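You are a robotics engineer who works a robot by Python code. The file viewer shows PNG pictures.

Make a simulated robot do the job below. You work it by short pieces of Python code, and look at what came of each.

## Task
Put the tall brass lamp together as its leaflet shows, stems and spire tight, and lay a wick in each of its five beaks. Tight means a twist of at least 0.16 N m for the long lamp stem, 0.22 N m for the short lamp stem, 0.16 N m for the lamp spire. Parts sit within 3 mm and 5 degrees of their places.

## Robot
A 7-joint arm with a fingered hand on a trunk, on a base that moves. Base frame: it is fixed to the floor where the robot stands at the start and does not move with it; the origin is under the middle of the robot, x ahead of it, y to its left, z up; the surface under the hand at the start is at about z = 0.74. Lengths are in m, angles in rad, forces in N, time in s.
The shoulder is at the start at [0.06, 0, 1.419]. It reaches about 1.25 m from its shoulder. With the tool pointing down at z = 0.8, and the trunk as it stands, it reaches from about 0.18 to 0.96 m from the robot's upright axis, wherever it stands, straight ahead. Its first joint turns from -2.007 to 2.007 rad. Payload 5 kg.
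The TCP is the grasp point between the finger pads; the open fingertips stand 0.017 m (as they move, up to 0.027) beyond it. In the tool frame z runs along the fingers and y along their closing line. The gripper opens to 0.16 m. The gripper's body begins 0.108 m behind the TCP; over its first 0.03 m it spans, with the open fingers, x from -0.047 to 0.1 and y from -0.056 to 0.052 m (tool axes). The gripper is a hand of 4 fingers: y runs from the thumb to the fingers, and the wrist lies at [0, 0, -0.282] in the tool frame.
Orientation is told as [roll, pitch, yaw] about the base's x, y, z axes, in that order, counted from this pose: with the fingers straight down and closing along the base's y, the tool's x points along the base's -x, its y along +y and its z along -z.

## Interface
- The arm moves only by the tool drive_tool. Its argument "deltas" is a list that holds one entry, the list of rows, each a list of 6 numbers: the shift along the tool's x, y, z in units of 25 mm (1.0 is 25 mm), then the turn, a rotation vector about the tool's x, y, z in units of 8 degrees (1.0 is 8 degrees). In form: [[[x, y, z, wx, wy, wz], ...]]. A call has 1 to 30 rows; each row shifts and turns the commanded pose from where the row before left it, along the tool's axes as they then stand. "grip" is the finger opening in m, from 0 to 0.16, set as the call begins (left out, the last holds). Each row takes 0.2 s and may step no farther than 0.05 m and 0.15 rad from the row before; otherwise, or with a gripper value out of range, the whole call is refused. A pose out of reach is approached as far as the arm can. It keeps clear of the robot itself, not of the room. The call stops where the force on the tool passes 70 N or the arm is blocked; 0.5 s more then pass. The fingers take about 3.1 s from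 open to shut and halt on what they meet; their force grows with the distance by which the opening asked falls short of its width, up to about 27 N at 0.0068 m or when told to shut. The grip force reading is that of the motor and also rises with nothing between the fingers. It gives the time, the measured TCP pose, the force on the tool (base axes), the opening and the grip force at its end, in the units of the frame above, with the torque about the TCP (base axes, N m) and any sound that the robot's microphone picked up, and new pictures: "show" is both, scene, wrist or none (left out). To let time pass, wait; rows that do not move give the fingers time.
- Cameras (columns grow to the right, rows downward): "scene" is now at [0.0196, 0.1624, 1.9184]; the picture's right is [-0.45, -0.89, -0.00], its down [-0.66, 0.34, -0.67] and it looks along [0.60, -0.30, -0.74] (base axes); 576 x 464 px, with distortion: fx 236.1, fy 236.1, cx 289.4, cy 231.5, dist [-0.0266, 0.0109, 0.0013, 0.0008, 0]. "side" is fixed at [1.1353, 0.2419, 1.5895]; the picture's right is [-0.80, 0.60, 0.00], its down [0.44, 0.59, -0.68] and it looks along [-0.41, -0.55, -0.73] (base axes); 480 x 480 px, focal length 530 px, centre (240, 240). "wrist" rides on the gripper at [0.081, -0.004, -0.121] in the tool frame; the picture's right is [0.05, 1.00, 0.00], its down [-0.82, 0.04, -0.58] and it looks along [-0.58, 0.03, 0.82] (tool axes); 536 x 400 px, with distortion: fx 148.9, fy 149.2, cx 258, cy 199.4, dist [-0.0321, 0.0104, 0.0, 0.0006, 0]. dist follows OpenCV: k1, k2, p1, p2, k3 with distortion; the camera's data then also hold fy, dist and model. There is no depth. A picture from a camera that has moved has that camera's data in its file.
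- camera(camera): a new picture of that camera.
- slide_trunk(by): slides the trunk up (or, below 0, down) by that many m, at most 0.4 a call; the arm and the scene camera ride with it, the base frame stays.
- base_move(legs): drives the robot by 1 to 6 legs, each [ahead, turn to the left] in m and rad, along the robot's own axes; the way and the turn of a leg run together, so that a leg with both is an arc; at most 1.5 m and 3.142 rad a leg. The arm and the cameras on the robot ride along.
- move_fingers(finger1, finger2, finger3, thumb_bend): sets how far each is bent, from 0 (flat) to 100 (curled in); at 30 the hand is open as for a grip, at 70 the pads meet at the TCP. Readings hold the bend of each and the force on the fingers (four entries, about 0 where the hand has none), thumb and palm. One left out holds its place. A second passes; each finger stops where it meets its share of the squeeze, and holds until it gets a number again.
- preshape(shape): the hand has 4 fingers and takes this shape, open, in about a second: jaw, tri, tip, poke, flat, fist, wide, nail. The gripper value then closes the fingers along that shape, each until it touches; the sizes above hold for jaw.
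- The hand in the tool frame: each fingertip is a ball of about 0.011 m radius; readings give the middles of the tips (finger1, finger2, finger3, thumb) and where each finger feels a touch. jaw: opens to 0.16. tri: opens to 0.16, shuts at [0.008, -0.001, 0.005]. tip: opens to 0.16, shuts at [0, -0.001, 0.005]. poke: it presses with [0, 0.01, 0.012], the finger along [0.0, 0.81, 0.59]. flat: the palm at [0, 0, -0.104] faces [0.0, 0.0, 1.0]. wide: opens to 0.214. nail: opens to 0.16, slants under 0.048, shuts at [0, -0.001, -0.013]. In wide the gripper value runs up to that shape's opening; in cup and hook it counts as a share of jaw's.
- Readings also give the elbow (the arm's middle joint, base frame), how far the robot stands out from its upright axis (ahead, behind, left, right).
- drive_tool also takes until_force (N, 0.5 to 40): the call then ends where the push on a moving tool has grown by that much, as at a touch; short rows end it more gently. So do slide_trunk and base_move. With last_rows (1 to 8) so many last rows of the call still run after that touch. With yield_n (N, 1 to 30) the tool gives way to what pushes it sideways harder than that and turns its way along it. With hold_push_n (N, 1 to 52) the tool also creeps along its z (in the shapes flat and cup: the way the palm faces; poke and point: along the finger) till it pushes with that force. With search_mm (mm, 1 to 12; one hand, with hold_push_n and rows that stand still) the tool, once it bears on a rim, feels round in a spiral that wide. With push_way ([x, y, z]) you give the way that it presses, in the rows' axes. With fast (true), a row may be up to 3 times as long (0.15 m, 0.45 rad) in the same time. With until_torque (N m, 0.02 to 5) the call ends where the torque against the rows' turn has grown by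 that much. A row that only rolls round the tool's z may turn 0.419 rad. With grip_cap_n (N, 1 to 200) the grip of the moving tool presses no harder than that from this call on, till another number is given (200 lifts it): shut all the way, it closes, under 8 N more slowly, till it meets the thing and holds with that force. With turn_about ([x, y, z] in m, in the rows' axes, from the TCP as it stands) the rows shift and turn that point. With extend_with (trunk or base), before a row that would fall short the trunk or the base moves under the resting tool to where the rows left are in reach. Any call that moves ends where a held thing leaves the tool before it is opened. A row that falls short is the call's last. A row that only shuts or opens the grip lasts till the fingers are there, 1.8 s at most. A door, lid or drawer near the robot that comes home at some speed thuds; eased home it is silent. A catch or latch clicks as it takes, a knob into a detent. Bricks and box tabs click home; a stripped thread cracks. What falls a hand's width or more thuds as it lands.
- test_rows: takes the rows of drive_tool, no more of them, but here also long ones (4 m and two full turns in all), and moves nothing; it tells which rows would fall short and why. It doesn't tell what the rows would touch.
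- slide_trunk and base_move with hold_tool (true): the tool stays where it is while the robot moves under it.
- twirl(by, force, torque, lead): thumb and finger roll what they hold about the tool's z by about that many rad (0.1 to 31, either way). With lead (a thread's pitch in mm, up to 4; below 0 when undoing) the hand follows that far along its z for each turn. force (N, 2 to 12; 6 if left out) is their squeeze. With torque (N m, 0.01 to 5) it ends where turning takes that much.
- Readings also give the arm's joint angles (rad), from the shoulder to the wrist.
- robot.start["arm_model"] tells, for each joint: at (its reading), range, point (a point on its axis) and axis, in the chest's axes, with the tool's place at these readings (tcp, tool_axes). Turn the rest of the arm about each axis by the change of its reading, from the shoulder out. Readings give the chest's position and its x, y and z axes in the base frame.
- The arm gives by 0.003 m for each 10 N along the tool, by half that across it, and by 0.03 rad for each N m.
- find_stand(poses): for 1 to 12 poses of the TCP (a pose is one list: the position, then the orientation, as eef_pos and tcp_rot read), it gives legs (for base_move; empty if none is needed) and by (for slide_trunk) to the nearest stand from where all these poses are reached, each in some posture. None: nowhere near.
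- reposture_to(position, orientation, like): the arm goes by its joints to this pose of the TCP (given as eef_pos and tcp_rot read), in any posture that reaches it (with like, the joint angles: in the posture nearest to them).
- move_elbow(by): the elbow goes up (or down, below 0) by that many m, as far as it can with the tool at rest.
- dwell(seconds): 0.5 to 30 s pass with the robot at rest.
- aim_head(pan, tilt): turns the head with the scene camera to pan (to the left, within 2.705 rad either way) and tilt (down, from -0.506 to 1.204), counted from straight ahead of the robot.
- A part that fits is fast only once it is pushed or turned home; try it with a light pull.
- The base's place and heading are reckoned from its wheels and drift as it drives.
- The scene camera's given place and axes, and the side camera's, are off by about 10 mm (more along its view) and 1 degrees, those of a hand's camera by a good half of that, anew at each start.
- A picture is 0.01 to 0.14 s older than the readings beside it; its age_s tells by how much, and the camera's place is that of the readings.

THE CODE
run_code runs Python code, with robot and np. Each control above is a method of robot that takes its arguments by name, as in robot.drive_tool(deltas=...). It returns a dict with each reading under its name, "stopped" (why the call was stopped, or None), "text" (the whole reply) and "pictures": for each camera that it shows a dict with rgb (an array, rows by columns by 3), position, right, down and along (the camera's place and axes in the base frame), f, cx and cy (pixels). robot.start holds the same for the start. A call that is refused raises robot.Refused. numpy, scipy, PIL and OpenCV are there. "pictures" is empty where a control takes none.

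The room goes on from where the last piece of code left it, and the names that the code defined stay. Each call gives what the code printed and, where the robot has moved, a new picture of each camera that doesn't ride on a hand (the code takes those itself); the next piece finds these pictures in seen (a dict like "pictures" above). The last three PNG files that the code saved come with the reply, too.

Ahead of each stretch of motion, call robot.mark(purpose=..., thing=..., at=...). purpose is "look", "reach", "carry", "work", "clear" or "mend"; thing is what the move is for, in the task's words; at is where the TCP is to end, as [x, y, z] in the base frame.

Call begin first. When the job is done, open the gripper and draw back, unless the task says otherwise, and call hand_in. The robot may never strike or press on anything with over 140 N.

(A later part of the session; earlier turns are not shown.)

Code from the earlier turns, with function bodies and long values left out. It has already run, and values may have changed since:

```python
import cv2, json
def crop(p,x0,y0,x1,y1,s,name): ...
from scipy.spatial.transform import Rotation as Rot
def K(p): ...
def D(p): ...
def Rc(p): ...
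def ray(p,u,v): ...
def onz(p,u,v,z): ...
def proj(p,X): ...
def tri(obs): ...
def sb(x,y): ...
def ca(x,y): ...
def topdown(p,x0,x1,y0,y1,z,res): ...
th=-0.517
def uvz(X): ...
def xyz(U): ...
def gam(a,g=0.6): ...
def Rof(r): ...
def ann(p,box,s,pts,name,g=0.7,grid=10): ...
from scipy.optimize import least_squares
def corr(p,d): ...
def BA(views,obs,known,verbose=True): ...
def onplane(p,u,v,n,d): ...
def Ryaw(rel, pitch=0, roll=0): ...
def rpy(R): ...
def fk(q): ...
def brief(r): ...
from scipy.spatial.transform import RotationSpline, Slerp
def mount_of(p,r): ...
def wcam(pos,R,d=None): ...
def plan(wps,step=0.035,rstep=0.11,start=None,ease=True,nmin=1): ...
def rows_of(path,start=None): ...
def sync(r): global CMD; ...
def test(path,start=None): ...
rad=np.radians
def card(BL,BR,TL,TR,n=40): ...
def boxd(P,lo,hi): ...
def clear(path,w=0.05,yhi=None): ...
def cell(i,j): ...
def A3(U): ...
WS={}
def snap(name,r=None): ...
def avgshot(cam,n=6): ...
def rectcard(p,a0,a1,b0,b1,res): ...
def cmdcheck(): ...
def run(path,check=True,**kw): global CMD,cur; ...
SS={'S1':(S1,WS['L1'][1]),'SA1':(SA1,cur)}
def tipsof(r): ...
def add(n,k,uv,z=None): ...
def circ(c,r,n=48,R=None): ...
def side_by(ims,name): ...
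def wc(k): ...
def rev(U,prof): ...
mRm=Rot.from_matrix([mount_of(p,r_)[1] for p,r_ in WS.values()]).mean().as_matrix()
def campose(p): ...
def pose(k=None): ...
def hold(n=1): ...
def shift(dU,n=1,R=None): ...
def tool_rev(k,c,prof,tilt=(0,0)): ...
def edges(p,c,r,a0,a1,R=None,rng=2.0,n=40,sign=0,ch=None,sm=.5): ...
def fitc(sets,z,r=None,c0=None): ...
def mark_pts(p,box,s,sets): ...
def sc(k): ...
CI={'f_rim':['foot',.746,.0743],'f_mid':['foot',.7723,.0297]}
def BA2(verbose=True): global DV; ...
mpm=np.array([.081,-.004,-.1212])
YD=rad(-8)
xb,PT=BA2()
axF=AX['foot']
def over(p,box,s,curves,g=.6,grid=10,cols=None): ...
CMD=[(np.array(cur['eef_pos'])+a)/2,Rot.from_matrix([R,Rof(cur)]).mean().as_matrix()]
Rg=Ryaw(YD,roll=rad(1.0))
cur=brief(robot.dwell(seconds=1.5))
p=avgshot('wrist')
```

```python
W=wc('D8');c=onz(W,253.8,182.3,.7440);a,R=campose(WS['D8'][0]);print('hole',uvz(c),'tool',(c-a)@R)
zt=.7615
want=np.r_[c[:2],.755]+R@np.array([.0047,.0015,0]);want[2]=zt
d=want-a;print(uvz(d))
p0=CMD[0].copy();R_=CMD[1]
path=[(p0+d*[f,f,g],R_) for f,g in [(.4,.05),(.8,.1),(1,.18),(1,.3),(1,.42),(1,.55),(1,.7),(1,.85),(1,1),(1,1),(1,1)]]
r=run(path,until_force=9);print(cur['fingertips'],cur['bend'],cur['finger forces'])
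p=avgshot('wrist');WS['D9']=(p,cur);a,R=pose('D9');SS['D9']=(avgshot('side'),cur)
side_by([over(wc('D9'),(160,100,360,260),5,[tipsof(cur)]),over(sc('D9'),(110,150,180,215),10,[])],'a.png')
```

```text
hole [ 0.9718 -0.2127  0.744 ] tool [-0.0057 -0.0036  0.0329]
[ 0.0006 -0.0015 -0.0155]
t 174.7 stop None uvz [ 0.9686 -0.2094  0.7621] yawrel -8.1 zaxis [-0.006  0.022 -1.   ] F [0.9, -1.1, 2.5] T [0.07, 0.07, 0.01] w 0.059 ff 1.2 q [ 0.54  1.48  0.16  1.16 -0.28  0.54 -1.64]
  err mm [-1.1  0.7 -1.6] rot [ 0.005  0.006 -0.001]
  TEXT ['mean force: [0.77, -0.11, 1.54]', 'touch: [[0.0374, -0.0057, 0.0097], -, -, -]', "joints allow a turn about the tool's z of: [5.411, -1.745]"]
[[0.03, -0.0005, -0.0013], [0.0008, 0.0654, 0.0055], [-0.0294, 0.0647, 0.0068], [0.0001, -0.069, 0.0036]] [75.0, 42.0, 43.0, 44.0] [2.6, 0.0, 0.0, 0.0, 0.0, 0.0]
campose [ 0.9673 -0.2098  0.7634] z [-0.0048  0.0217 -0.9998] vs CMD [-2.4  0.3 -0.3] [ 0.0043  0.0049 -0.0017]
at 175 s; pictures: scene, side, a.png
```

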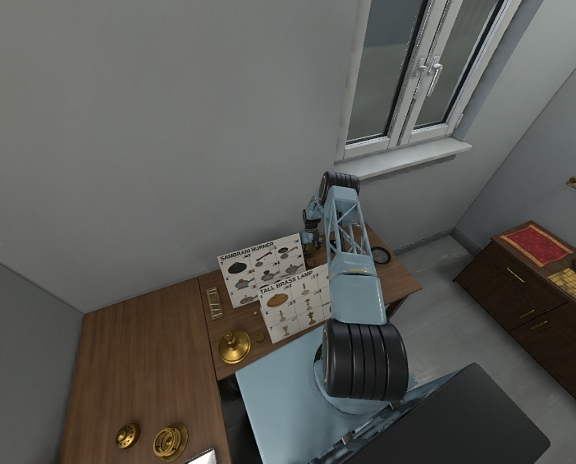

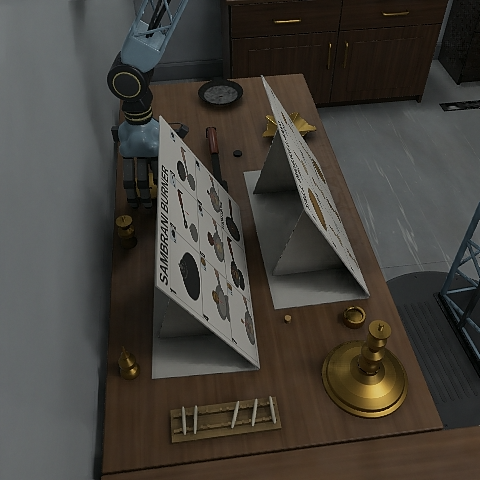

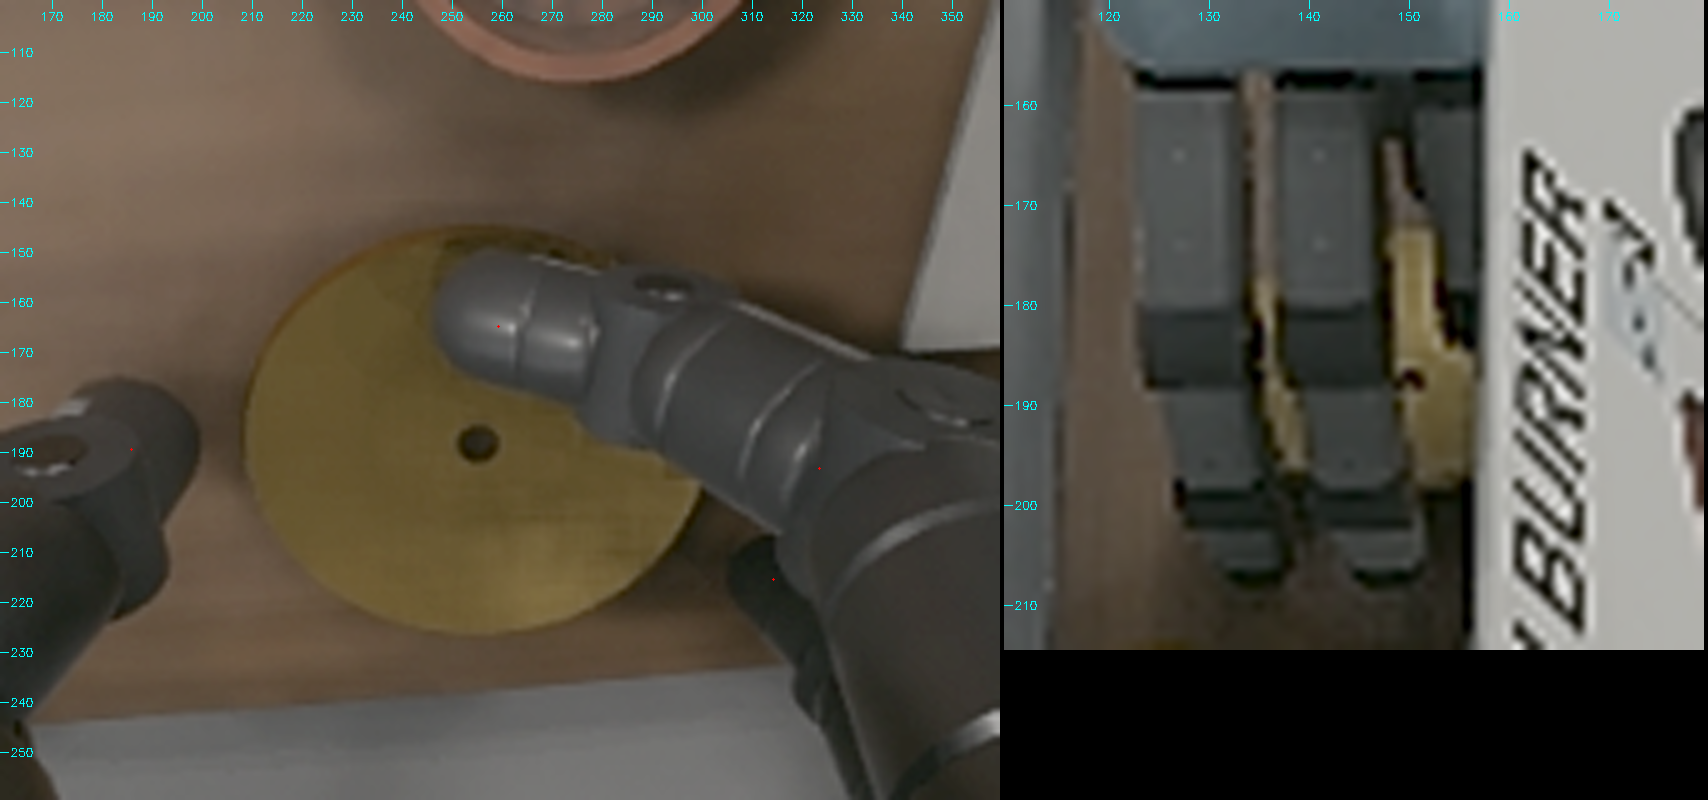

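```python
r=run(shift((0,0,-.0035),3)+[(CMD[0]+[0,0,-.0035],CMD[1])]*2,until_force=6);print(cur['fingertips'],cur['bend'],cur['finger forces'])
p=avgshot('wrist');WS['D10']=(p,cur);a,R=pose('D10');SS['D10']=(avgshot('side'),cur)
def toolcam(k):
    q=dict(WS[k][0]);q['position']=mpm.copy();q['right'],q['down'],q['along']=mRm.T;return corr(q,xb[12:18])
def edges3(p,c,r,Rm,a0,a1,**kw):
    return edges(p,c,r,a0-np.degrees(th),a1-np.degrees(th),R=Rm,**kw)
def fitdisc(p,pts,r,x0,hole=None,hz=None):
    rays=np.array([ray(p,*q) for q in pts]);o=p['position']
    def f(x):
        n=Rot.from_rotvec([x[3],x[4],0]).as_matrix()[:,2];t=((x[:3]-o)@n)/(rays@n)
        e=(np.linalg.norm(o+rays*t[:,None]-x[:3],axis=1)-r)*1000
        if hole is not None: e=np.r_[e,3*(proj(p,x[:3]+n*hz)[0]-hole)]
        return e
    s=least_squares(f,np.array(x0,float),loss='soft_l1',f_scale=.3,x_scale=[.001]*3+[.02]*2);return s.x,round(float(s.fun.std()),2)
def dishpose(k,x0,arcs=((40,310),),show=None):
    T=toolcam(k);x=np.array(x0,float)
    for rng in (4,2):
        Rm=Rot.from_rotvec([x[3],x[4],0]).as_matrix()
        pts=np.concatenate([edges3(T,x[:3],.0465,Rm,a0,a1,ch=(1,1,-2),sign=-1,rng=rng,n=int((a1-a0)/5)) for a0,a1 in arcs])
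        x,sd=fitdisc(T,pts,.0465,x)
    print(k,'centre mm',(x[:3]*1000).round(1),'tilt deg',np.degrees(x[3:]).round(1),sd,len(pts))
    if show: side_by([ann(T,(170,110,350,260),6,pts,None,.6)],show)
    return x
dishpose('D5',(0,-.003,.006,0,0),((0,360),));dishpose('D8',(-.005,-.003,.025,0,0),((0,360),));dishpose('D9',(-.005,-.002,.008,0,0),((105,330),))
xd=dishpose('D10',(-.002,-.002,.002,0,-.2),((105,330),),show='a.png')
```

```text
t 175.9 stop None uvz [ 0.9679 -0.2084  0.7591] yawrel -8.1 zaxis [-0.008  0.02  -1.   ] F [-0.6, -1.5, 2.6] T [0.04, 0.09, 0.05] w 0.0595 ff 1.8 q [ 0.53  1.48  0.16  1.15 -0.28  0.54 -1.64]
  err mm [-1.8  1.7 -1.1] rot [ 0.003  0.008 -0.001]
  TEXT ['mean force: [-0.56, -0.73, 3.16]', 'touch: [[0.037, -0.0049, 0.01], -, -, -]', "joints allow a turn about the tool's z of: [5.411, -1.745]"]
[[0.03, -0.0005, -0.0013], [0.0008, 0.0654, 0.0055], [-0.0294, 0.0647, 0.0068], [0.0001, -0.069, 0.0036]] [75.0, 42.0, 43.0, 44.0] [3.0, 0.1, 0.1, 0.0, 0.1, 0.0]
campose [ 0.9676 -0.2095  0.7596] z [-0.0068  0.0225 -0.9997] vs CMD [-2.1  0.6 -0.6] [ 0.005   0.0069 -0.0008]
D5 centre mm [-2.  -2.   5.8] tilt deg [ 0.1 -1.7] 0.38 70
D8 centre mm [-5.8 -3.7 25.4] tilt deg [ 0.6 -2.1] 0.47 66
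D9 centre mm [-3.9 -1.3 10. ] tilt deg [ 1.8 -2.6] 0.28 45
D10 centre mm [-0.5  0.3  2.3] tilt deg [  6.4 -11.1] 0.54 45
at 176 s; pictures: scene, side, a.png
```

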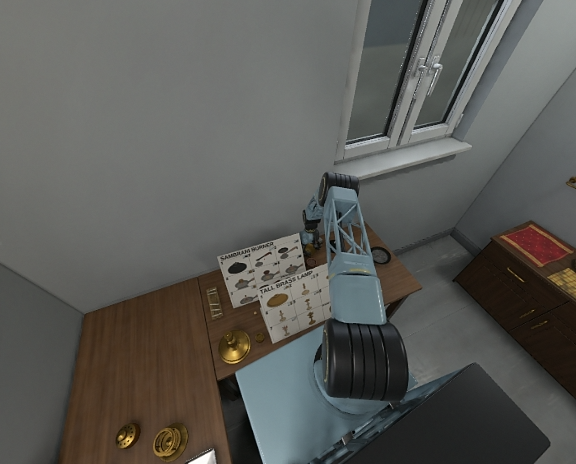

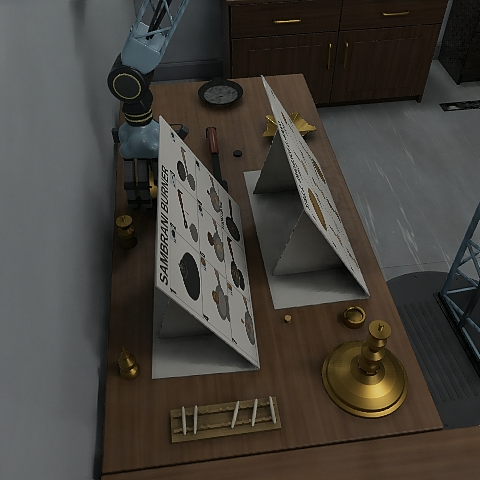

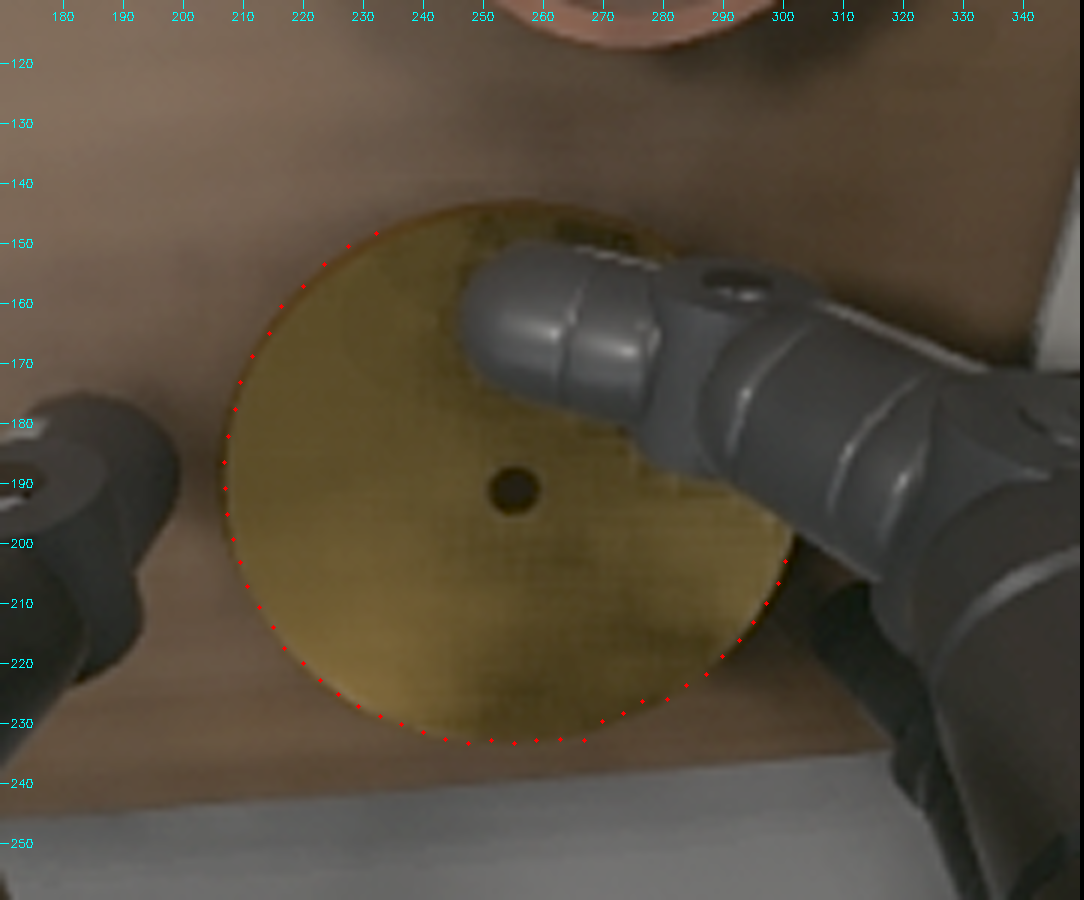

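```python
def trot(rv,dt=(0,0,0),n=1,about=(0,0,0)):
    out=[]
    for i in range(1,n+1):
        Q=CMD[1]@Rot.from_rotvec(np.array(rv)*i/n).as_matrix();ab=np.array(about)
        out.append((CMD[0]+CMD[1]@(np.array(dt)*i/n+ab)-Q@ab,Q))
    return out
path=trot((0,rad(-4),0),(.0008,0,0),4,about=(0,0,.005));path+=path[-1:]*2
r=run(path,until_force=7);print(cur['fingertips'],cur['bend'],cur['finger forces'])
p=avgshot('wrist');WS['D11']=(p,cur);a,R=pose('D11');SS['D11']=(avgshot('side'),cur)
dishpose('D5',(0,-.003,.006,0,0),((105,385),));dishpose('D10',(-.002,-.002,.002,0,-.2),((105,385),))
xd=dishpose('D11',(-.002,-.002,.0,0,-.25),((105,385),),show='a.png')
```

```text
t 177.6 stop None uvz [ 0.9676 -0.2099  0.7599] yawrel -7.9 zaxis [ 0.062  0.015 -0.998] F [0.8, 0.0, 3.1] T [0.03, 0.08, 0.0] w 0.0595 ff 0.8 q [ 0.55  1.46  0.16  1.23 -0.29  0.42 -1.63]
  err mm [-1.   0.1 -0.3] rot [0.007 0.008 0.003]
  TEXT ['mean force: [0.97, 0.54, 2.56]', 'touch: [[0.0371, -0.0048, 0.0101], -, -, -]', "joints allow a turn about the tool's z of: [5.585, -1.745]"]
[[0.03, -0.0005, -0.0013], [0.0008, 0.0654, 0.0055], [-0.0294, 0.0647, 0.0068], [0.0001, -0.069, 0.0036]] [75.0, 42.0, 43.0, 44.0] [2.7, 0.0, 0.0, 0.0, 0.1, 0.1]
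campose [ 0.9666 -0.2084  0.7597] z [ 0.0626  0.0151 -0.9979] vs CMD [-2.   1.6 -0.5] [0.0072 0.0065 0.0036]
D5 centre mm [-1.7 -1.8  5.7] tilt deg [ 0.7 -1.8] 0.38 53
D10 centre mm [-2.5 -1.2  3.8] tilt deg [  2.6 -11.2] 0.51 55
D11 centre mm [-1.1 -2.2  3.2] tilt deg [  1.3 -16.7] 0.84 51
at 178 s; pictures: scene, side, a.png
```

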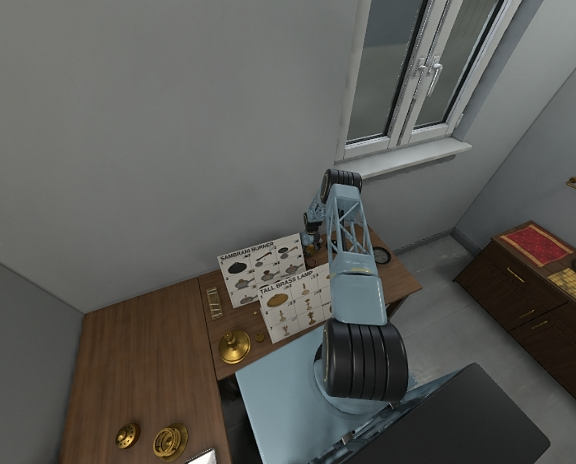

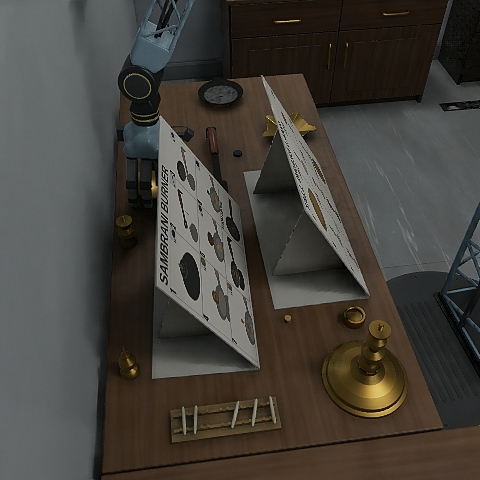

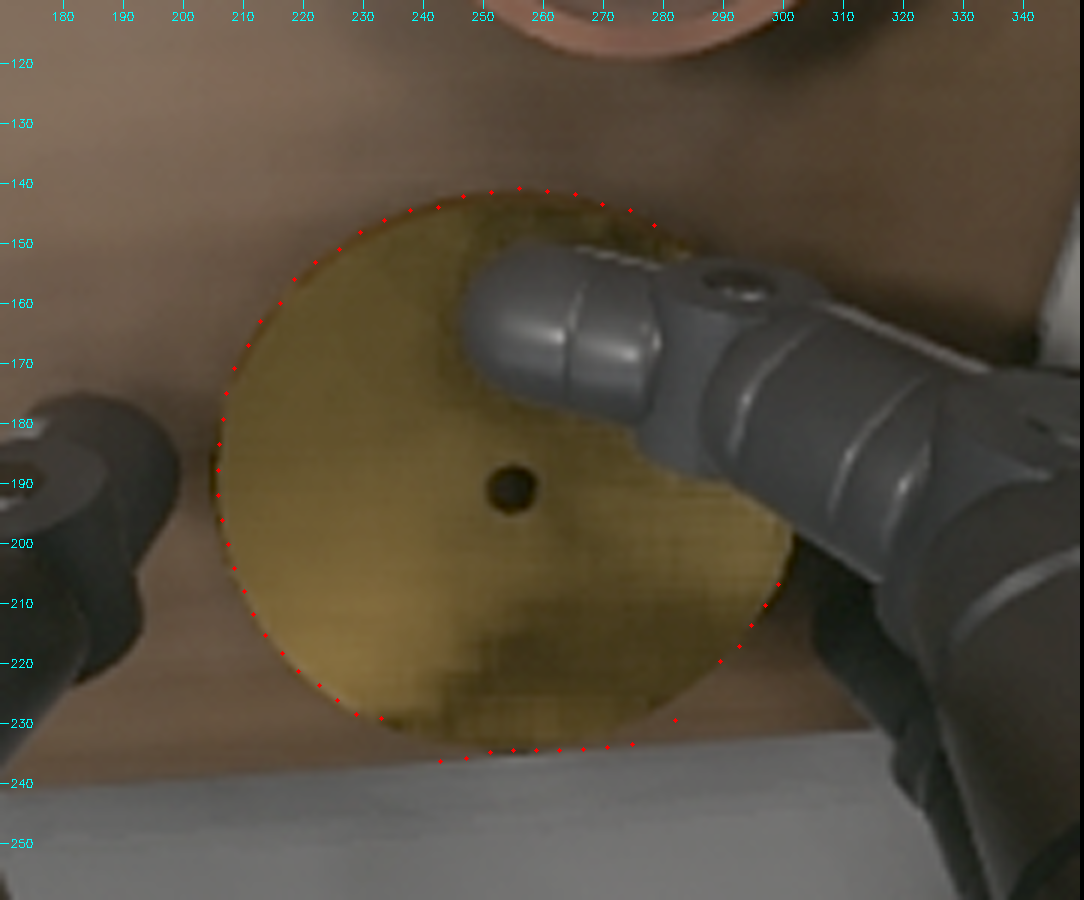

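```python
path=shift((0,0,-.0014),2);path+=path[-1:]*2
r=run(path,until_force=4);print(cur['finger forces'])
cur=brief(robot.move_fingers(finger2=56,thumb_bend=56));print(cur['fingertips'],cur['bend'],cur['finger forces'],cur.get('touch'))
cur=brief(robot.dwell(seconds=1.0));print(cur['fingertips'],cur['bend'],cur['finger forces'],cur.get('touch'))
p=avgshot('wrist');WS['D12']=(p,cur);a,R=pose('D12')
xd=dishpose('D12',(-.002,-.002,.002,0,-.28),((105,160),(200,385)),show='a.png')
```

```text
t 178.8 stop None uvz [ 0.9676 -0.2091  0.7587] yawrel -8.0 zaxis [ 0.061  0.014 -0.998] F [1.2, 0.5, 3.1] T [0.06, 0.1, -0.01] w 0.0597 ff 1.8 q [ 0.55  1.46  0.16  1.22 -0.29  0.42 -1.63]
  err mm [-1.   0.9 -0.1] rot [0.006 0.008 0.002]
  TEXT ['mean force: [0.57, 0.47, 3.32]', 'touch: [[0.0375, -0.0052, 0.0078], -, -, -]', "joints allow a turn about the tool's z of: [5.585, -1.745]"]
[2.7, 0.0, 0.1, 0.1, 0.4, 0.0]
t 180.2 stop None uvz [ 0.9665 -0.2105  0.76  ] yawrel -7.9 zaxis [ 0.061  0.009 -0.998] F [-2.4, -1.4, 4.9] T [-0.14, 0.23, 0.02] w 0.0449 ff 8.3 q [ 0.54  1.46  0.15  1.23 -0.29  0.42 -1.63]
[[0.0293, 0.0009, -0.0008], [-0.0001, 0.0562, 0.0075], [-0.0294, 0.0647, 0.0068], [0.0005, -0.0512, 0.0038]] [75.0, 47.0, 43.0, 51.0] [2.2, 4.8, 0.0, 0.1, 8.7, 0.0] [[0.0369, -0.0037, 0.0102], [0.0011, 0.0506, 0.0004], None, [0.0027, -0.0464, 0.0059]]
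t 181.2 stop None uvz [ 0.9665 -0.2104  0.7599] yawrel -7.9 zaxis [ 0.06   0.007 -0.998] F [-1.9, -2.5, 3.9] T [-0.16, 0.21, 0.01] w 0.045 ff 8.0 q [ 0.54  1.46  0.15  1.23 -0.29  0.42 -1.63]
[[0.0293, 0.0009, -0.0008], [-0.0001, 0.0562, 0.0075], [-0.0294, 0.0647, 0.0068], [0.0005, -0.0512, 0.0038]] [75.0, 47.0, 43.0, 51.0] [2.0, 4.6, 0.0, 0.1, 8.7, 0.0] [[0.0371, -0.0038, 0.0097], [0.0008, 0.0503, -0.0001], None, [0.0033, -0.0472, 0.0066]]
campose [ 0.9667 -0.2081  0.7587] z [ 0.0602  0.007  -0.9982] vs CMD [-1.9  1.9 -0. ] [-0.001   0.0089  0.0048]
D12 centre mm [-0.   5.   5.6] tilt deg [ 20.1 -23.9] 0.57 37
at 181 s; pictures: scene, side, a.png
```

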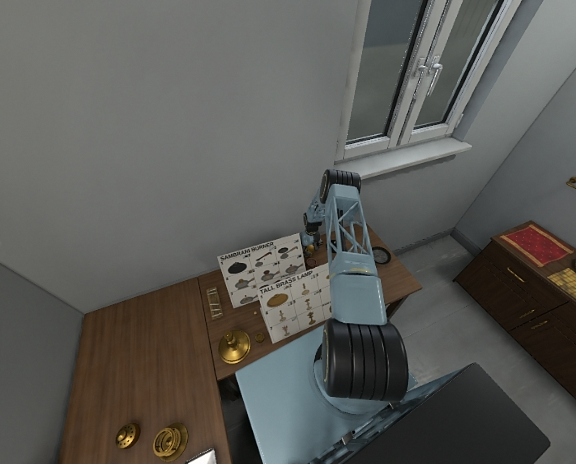

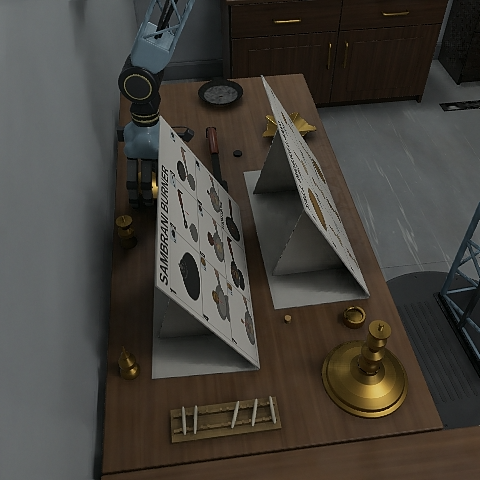

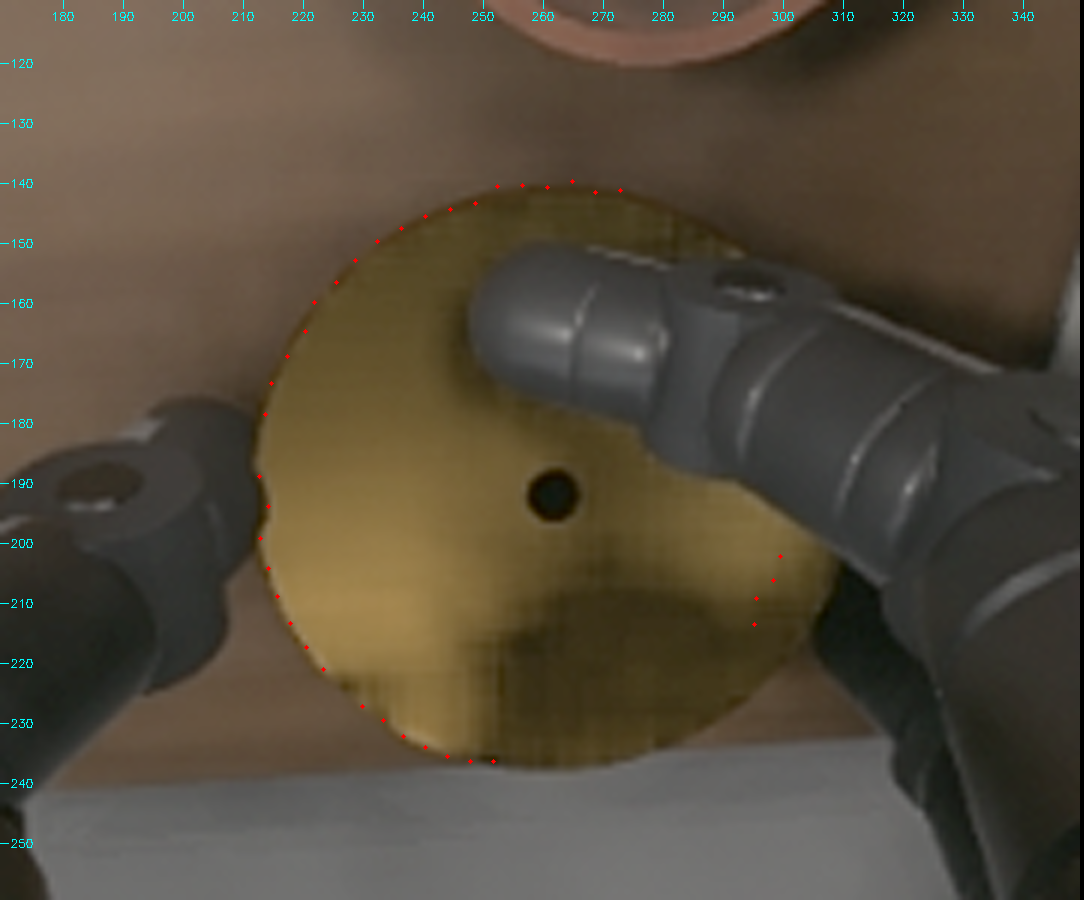

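```python
cur=brief(robot.move_fingers(finger2=50,thumb_bend=54));print(cur['fingertips'],cur['bend'],cur['finger forces'],cur.get('touch'))
robot.mark(purpose='carry',thing='drip dish of the lamp',at=A3((*axF,.913)))
path=shift((0,0,.012),5);path+=path[-1:]*3
r=run(path);print(cur['fingertips'],cur['bend'],cur['finger forces'])
p=avgshot('wrist');WS['D13']=(p,cur);a,R=pose('D13');SS['D13']=(avgshot('side'),cur)
side_by([over(wc('D12'),(180,120,340,260),5,[]),over(wc('D13'),(180,120,340,260),5,[])],'a.png')
```

```text
t 182.3 stop None uvz [ 0.9666 -0.2103  0.7598] yawrel -7.8 zaxis [ 0.062  0.005 -0.998] F [-1.2, -2.4, 3.6] T [-0.26, 0.29, 0.02] w 0.042 ff 8.8 q [ 0.54  1.46  0.15  1.23 -0.29  0.42 -1.62]
[[0.0294, -0.0009, -0.0009], [-0.0001, 0.0562, 0.0075], [-0.0294, 0.0647, 0.0068], [-0.0004, -0.0491, 0.0049]] [75.0, 47.0, 43.0, 52.0] [0.2, 5.6, 0.1, 0.1, 11.1, 0.0] [None, [0.0023, 0.0519, 0.0], None, [0.0039, -0.048, 0.0089]]
t 184.0 stop None uvz [ 0.9675 -0.2088  0.7682] yawrel -7.8 zaxis [ 0.063  0.016 -0.998] F [-0.4, 0.3, -2.7] T [0.0, 0.0, 0.0] w 0.0419 ff 6.3 q [ 0.55  1.44  0.16  1.24 -0.29  0.42 -1.63]
  err mm [-1.1  1.2 -2.6] rot [0.008 0.006 0.005]
  TEXT ['mean force: [-0.13, -0.22, -2.6]', 'touch: [[0.0373, -0.0048, 0.0099], [0.0002, 0.0514, -0.0015], -, [0.0004, -0.0397, -0.0013]]', "joints allow a turn about the tool's z of: [5.585, -1.745]"]
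[[0.0304, -0.0007, -0.0006], [-0.0001, 0.0569, 0.0068], [-0.0294, 0.0647, 0.0068], [-0.0005, -0.0484, 0.004]] [75.0, 47.0, 43.0, 52.0] [0.3, 5.6, 0.0, 0.1, 6.1, 0.0]
campose [ 0.9659 -0.2088  0.7677] z [ 0.0637  0.015  -0.9979] vs CMD [-2.7  1.1 -3.1] [0.0073 0.0054 0.0002]
at 184 s; pictures: scene, side, a.png
```

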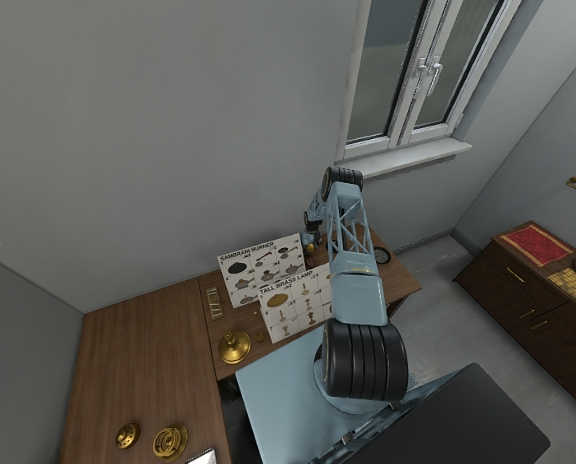

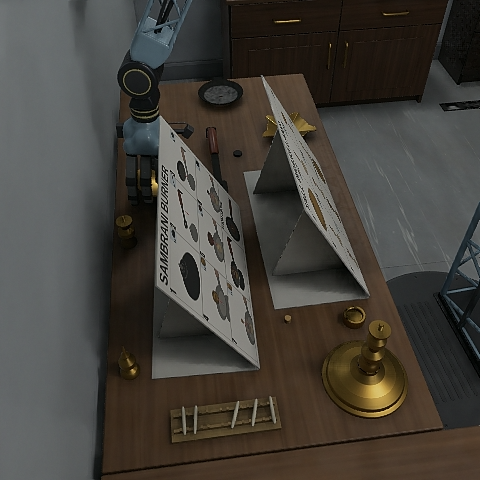

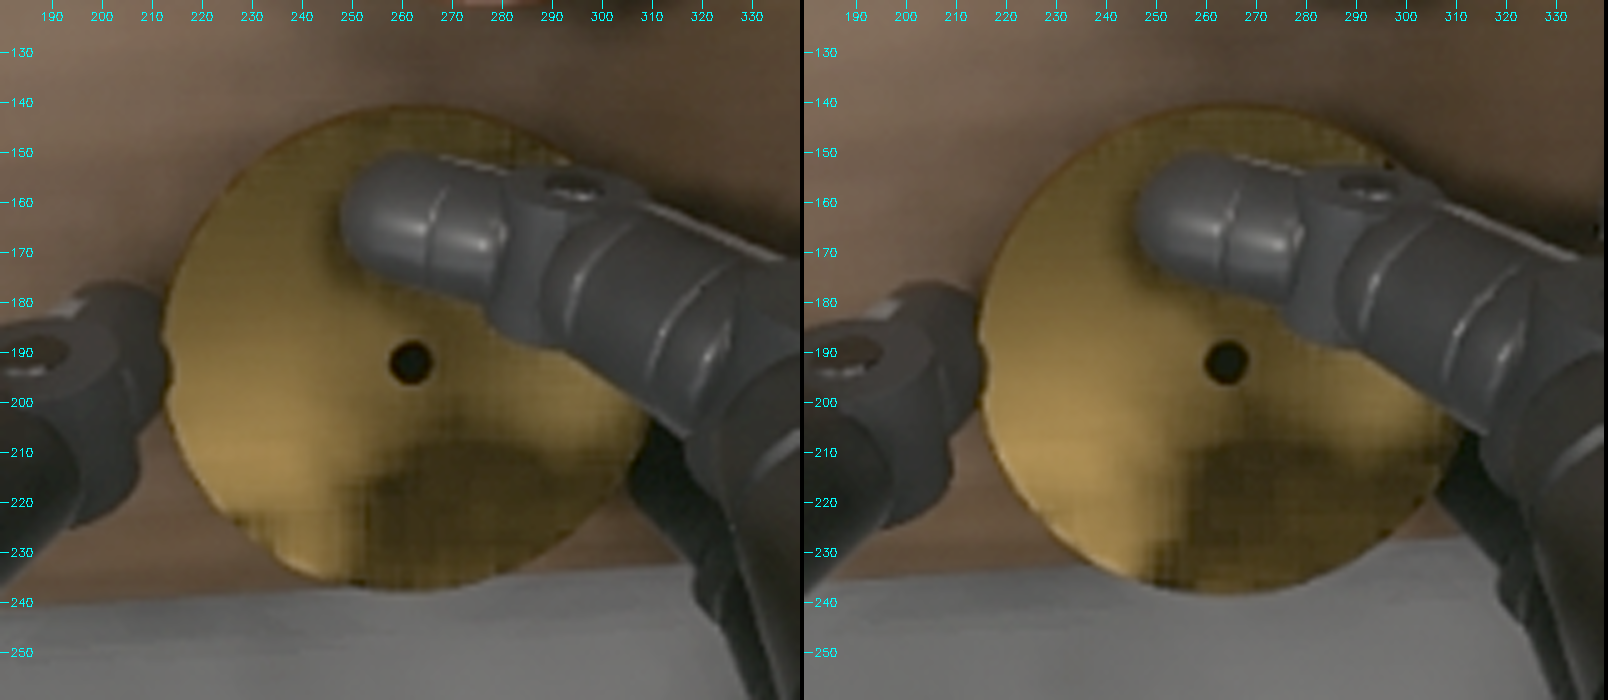

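```python
T=toolcam('D13');x=np.array([0,.0058,-.001,0,rad(-22)])
def rimfit(k,x,arcs,hole=None,r=.0465,show='a.png',box=(170,110,350,260)):
    T=toolcam(k)
    for rng in (2.5,1.5):
        Rm=Rot.from_rotvec([x[3],x[4],0]).as_matrix()
        pts=np.concatenate([edges3(T,x[:3],r,Rm,a0,a1,ch=ch,sign=sg,rng=rng,n=int((a1-a0)/4)) for a0,a1,ch,sg in arcs])
        x,sd=fitdisc(T,pts,r,x,hole,.0095)
    Rm=Rot.from_rotvec([x[3],x[4],0]).as_matrix()
    print(k,'centre mm',(x[:3]*1000).round(1),'tilt deg',np.degrees(x[3:]).round(1),sd,len(pts))
    if show: side_by([over(T,box,6,[circ(x[:3],r,R=Rm),circ(x[:3]+Rm[:,2]*.0095,.0045,R=Rm),np.array([T['position']+ray(T,*q) for q in pts])])],show)
    return x
def holec(p,u,v,rad_=8):
    g=p['rgb'].astype(float).mean(2);yy,xx=np.mgrid[:g.shape[0],:g.shape[1]];m=(xx-u)**2+(yy-v)**2<rad_**2
    lo,hi=np.percentile(g[m],10),np.percentile(g[m],60);wt=np.clip((hi-g)/(hi-lo),0,1);wt=np.clip(wt*2-.5,0,1)*m
    return np.array([(wt*xx).sum(),(wt*yy).sum()])/wt.sum(),np.sqrt(wt.sum()/np.pi)
h,hr=holec(T,264.2,192);print(h,hr)
Y=(1,1,-2)
xd=rimfit('D13',x,[(125,235,Y,-1),(285,390,Y,-1)])
xd=rimfit('D13',xd,[(125,235,Y,-1),(285,390,Y,-1)],hole=h)
print('flat check');rimfit('D5',np.array([-.002,-.002,.0057,0,0]),[(125,235,Y,-1),(285,390,Y,-1)],show=None);rimfit('D5',np.array([-.002,-.002,.0057,0,0]),[(125,235,Y,-1),(285,390,Y,-1)],hole=holec(toolcam('D5'),255.2,188.3)[0],show=None)
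```

```text
[264.1882 192.0725] 4.460058998216294
D13 centre mm [ 1.5  6.5 -0.7] tilt deg [ -0.4 -20.7] 0.42 51
D13 centre mm [ 1.5  6.6 -2.5] tilt deg [ -0.4 -17.3] 0.44 51
flat check
D5 centre mm [-3.  -3.   7.5] tilt deg [-1.  -2.9] 0.41 53
D5 centre mm [-2.5 -2.5  6.3] tilt deg [-0.4 -1.9] 0.46 51
at 184 s; pictures: a.png
```

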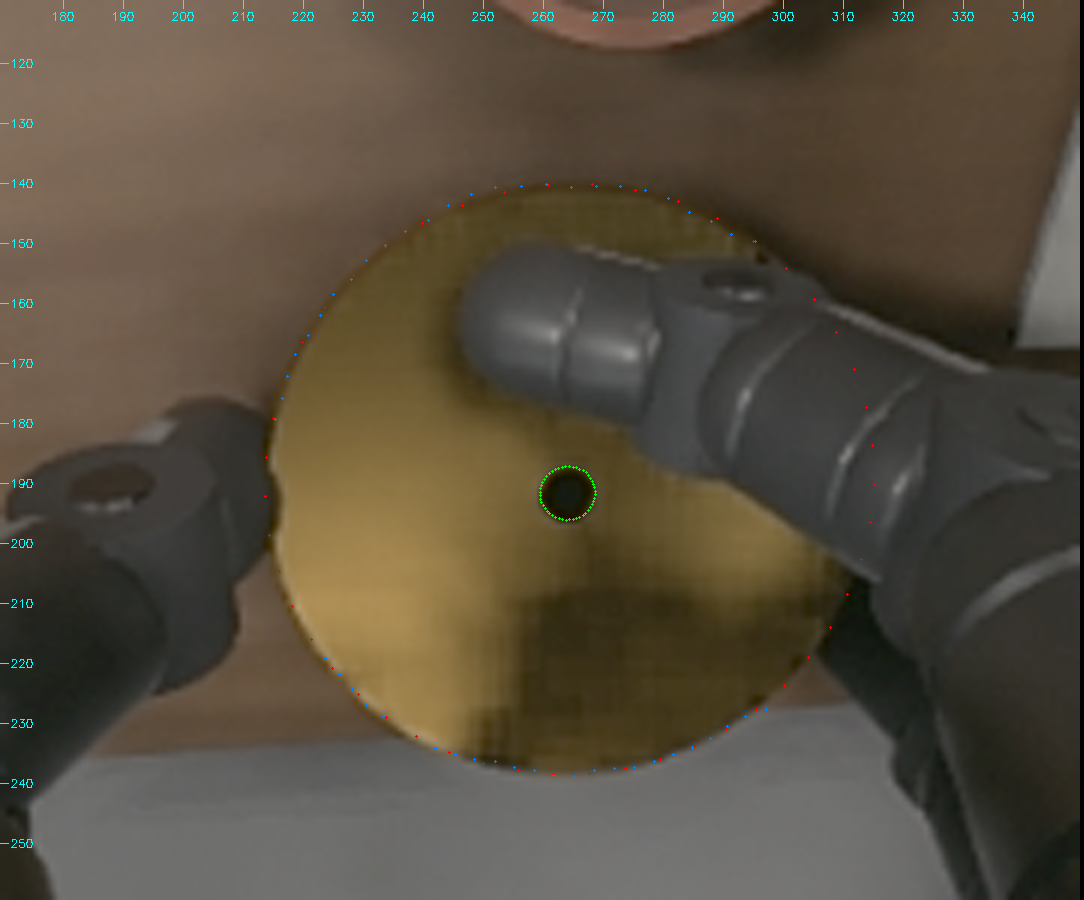

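```python
Rd=Ryaw(rad(15))@Rot.from_rotvec([0,rad(17.5),0]).as_matrix()
holeT=np.array([-.0028,.0062,.0099])
a,R=campose(WS['D13'][0])
# resync the orientation from the robot's own commanded pose
def true_cmd():
    import re
    f=np.array(cur['fingertips']);obs_=[];src=[]
    for row in ([0,0,0,0,0,0],):
        t=robot.test_rows(deltas=[[row]])['text'];return np.array(json.loads(t[t.index('[['):t.index(']]')+2]))
print(true_cmd()-(CMD[0]+np.array(cur['fingertips'])@CMD[1].T))
ps=[campose(WS[k][0]) for k in ['D13']]+[(np.array(cur['eef_pos']),Rof(cur))]
CMD=[np.mean([q[0] for q in ps],0)+[0,0,.0008],Rot.from_matrix([q[1] for q in ps]).mean().as_matrix()]
print(true_cmd()-(CMD[0]+np.array(cur['fingertips'])@CMD[1].T))
end=uvz(xyz((*axF,.9085+.012))-Rd@holeT);print(end)
R1=CMD[1]
Rm_=Slerp([0,1],Rot.from_matrix([R1,Rd]))
path=plan([((.966,-.212,.80),R1),((.968,-.225,.98),R1),((.90,-.16,1.07),Rm_(.1).as_matrix()),((.70,.20,1.07),Rm_(.75).as_matrix()),((end[0]+.004,end[1]-.008,1.01),Rd),(end,Rd)],step=.04)
path=[(CMD[0]+(path[0][0]-CMD[0])*.35,R1)]+path
print(len(path));clear(path,.12)
r=run(path);print(cur['fingertips'],cur['bend'],cur['finger forces'])
p=avgshot('wrist');WS['D14']=(p,cur);a,R=pose('D14');SS['D14']=(avgshot('side'),cur)
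cv=rev((*axF,.7906),[(.017,.104),(.0035,.118),(.0744,-.0452)])+[circ(a+R@holeT+[0,0,.0125],.0465)]
side_by([over(wc('D14'),(195,120,330,260),6,cv),over(sc('D14'),(330,270,430,380),8,cv)],'a.png')
```

```text
[[ 0.0002  0.0012 -0.0013]
 [-0.0015  0.0014 -0.002 ]
 [-0.0004  0.0011 -0.0021]
 [-0.0013  0.002  -0.002 ]]
[[ 0.0014 -0.0006  0.0005]
 [-0.0003 -0.0007 -0.0003]
 [ 0.0008 -0.001  -0.0003]
 [-0.0004  0.0001  0.0004]]
[0.6087 0.3398 0.9308]
29
leaflet mm [36 36 34 25 15 19 21 12 23 47 51 50 56 68 83 77 65 57 55 53 51 47 40 51 75 85 84 82 81] wall min 55
t 191.0 stop None uvz [0.6101 0.3388 0.929 ] yawrel 15.2 zaxis [-0.286 -0.077 -0.955] F [0.1, -0.9, -2.0] T [-0.02, 0.01, 0.0] w 0.0417 ff 5.9 q [-0.34  1.01  0.22  2.06 -0.27  0.39 -1.02]
  err mm [ 1.4 -0.9 -1.8] rot [ 0.002 -0.004  0.004]
  TEXT ['touch: [-, [0.0008, 0.0522, -0.0019], -, [0.0013, -0.0384, -0.0006]]', "joints allow a turn about the tool's z of: [5.236, -2.793]"]
[[0.0304, -0.0007, -0.0006], [-0.0001, 0.0569, 0.0068], [-0.0294, 0.0647, 0.0068], [-0.0005, -0.0484, 0.004]] [75.0, 47.0, 43.0, 52.0] [0.2, 5.5, 0.1, 0.0, 5.8, 0.1]
campose [0.6102 0.3385 0.9293] z [-0.2869 -0.0791 -0.9547] vs CMD [ 1.5 -1.3 -1.5] [-0.001  -0.0037  0.0009]
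at 191 s; pictures: scene, side, a.png
```

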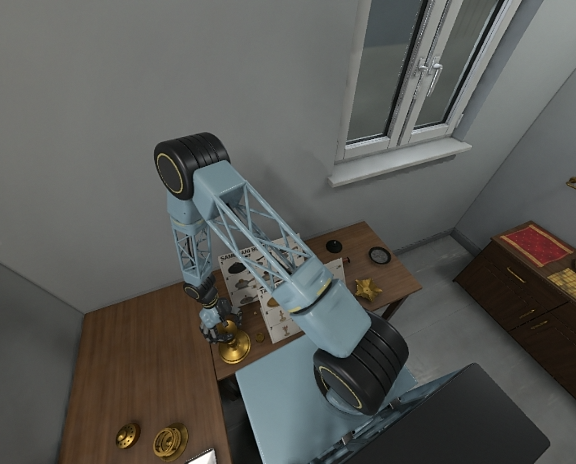

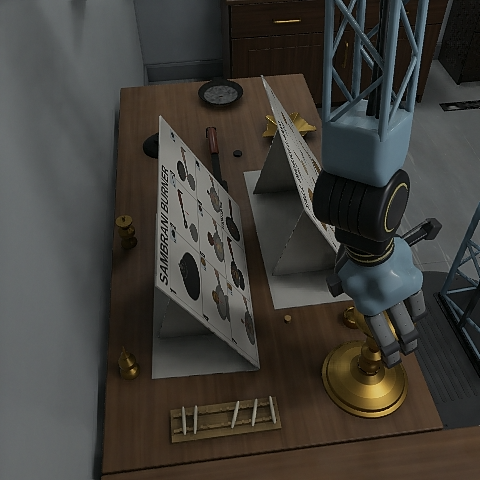

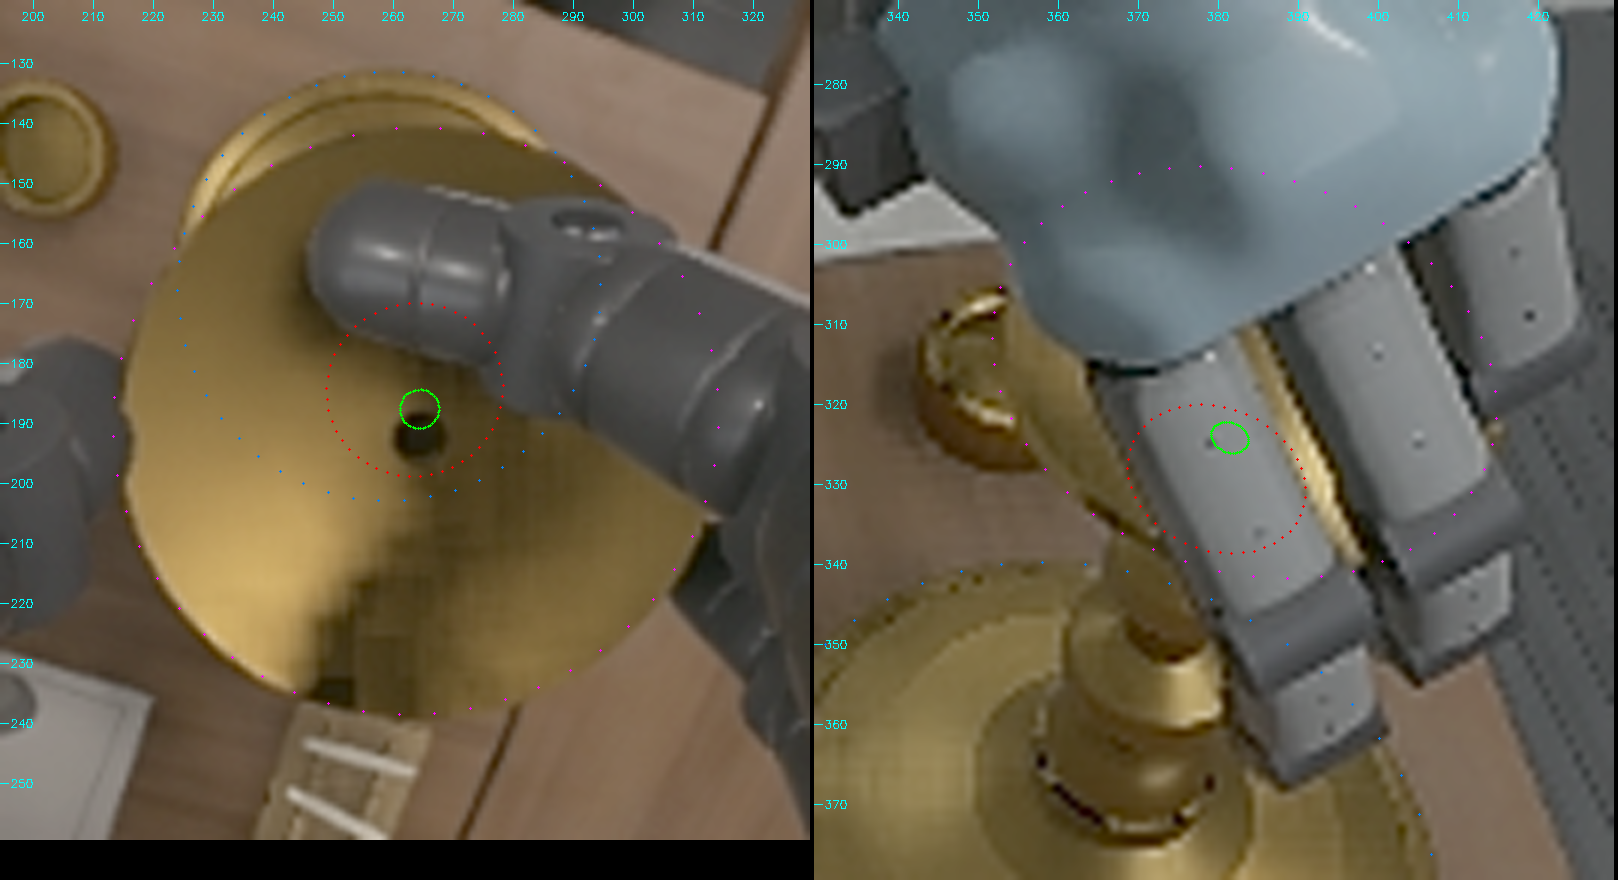

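```python
def pin(k,pts=(),circs=(),sp=.0008,sr=.0022):
    W=wc(k)
    # start from the mean of the picture's pose and the arm's reading
    L=[(xyz(c),r_,np.array([Rc(W).T@ray(W,*q) for q in e])) for c,r_,e in circs]
    def f(d):
        q=corr(W,d);o=q['position'];r=[d/np.array([sp]*3+[sr]*3)]
        for X,uv in pts: r.append((proj(q,X)[0]-uv)/.7)
        for c,r_,m in L:
            dd=m@Rc(q).T;r.append((np.linalg.norm(o+dd*((c[2]-o[2])/dd[:,2])[:,None]-c,axis=1)-r_)/.0012)
        return np.concatenate(r)
    s=least_squares(f,np.zeros(6),loss='soft_l1',f_scale=1.5,x_scale=.001);q=corr(W,s.x)
    print('pin',k,(s.x*1000).round(1),[np.round(proj(q,X)[0]-uv,1).tolist() for X,uv in pts]);return q
def corner(p,uv,win=3):
    g=p['rgb'].mean(2).astype(np.float32)
    return cv2.cornerSubPix(g,np.array([[uv]],np.float32),(win,win),(-1,-1),(3,40,.01))[0,0]
W=wc('D14');zr,rr=CI['f_rim'][1:]
e=edges(W,xyz((*axF,zr)),rr,160,275,ch=Y,sign=-1,rng=2)
print(fitc([(W,e)],zr,rr,(*axF,zr,rr)),axF)
for n in ['tblFL','sambBL','lampBL','lampBackL','pellet','tray1']: print(n,proj(W,PT[n]).round(1))
Wp=pin('D14',[(PT['tblFL'],(322.5,135.3)),(PT['sambBL'],(220.3,235.7))],[((*axF,zr),rr,e)])
h,hr=holec(W,264.3,192.3);print(h,hr)
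ann(W,(100,60,340,260),4.5,np.r_[e,proj(W,np.array([PT[n] for n in ['tblFL','sambBL','lampBL','lampBackL','pellet','tray1']]))],'a.png')
xd=rimfit('D14',xd,[(125,235,Y,-1),(285,330,Y,-1)],hole=h,show=None)
for q in (W,Wp):
    dist=np.linalg.norm(holeT+np.array([.0009,0,-.0029])-toolcam('D14')['position'])
    print('hole top',uvz(q['position']+ray(q,*h)*dist))
```

```text
(array([0.6076, 0.3441, 0.7454, 0.0745]), 0.28, 40) (np.float64(0.6067805665970893), np.float64(0.3456763952046334))
tblFL [[323.3 136.3]]
sambBL [[220.8 236. ]]
lampBL [[185.2 111.7]]
lampBackL [[172.4 203.5]]
pellet [[184.8 200. ]]
tray1 [[266.3 241.4]]
pin D14 [ 0.9 -0.1 -0.2  0.1  1.7  0.8] [[-0.0, 1.1], [-0.1, 0.4]]
[264.7178 192.2319] 4.163664196590876
D14 centre mm [ 1.2  7.7 -2. ] tilt deg [  2.  -19.8] 0.3 26
hole top [0.6082 0.3455 0.9221]
hole top [0.6077 0.3466 0.9223]
at 191 s; pictures: a.png
```

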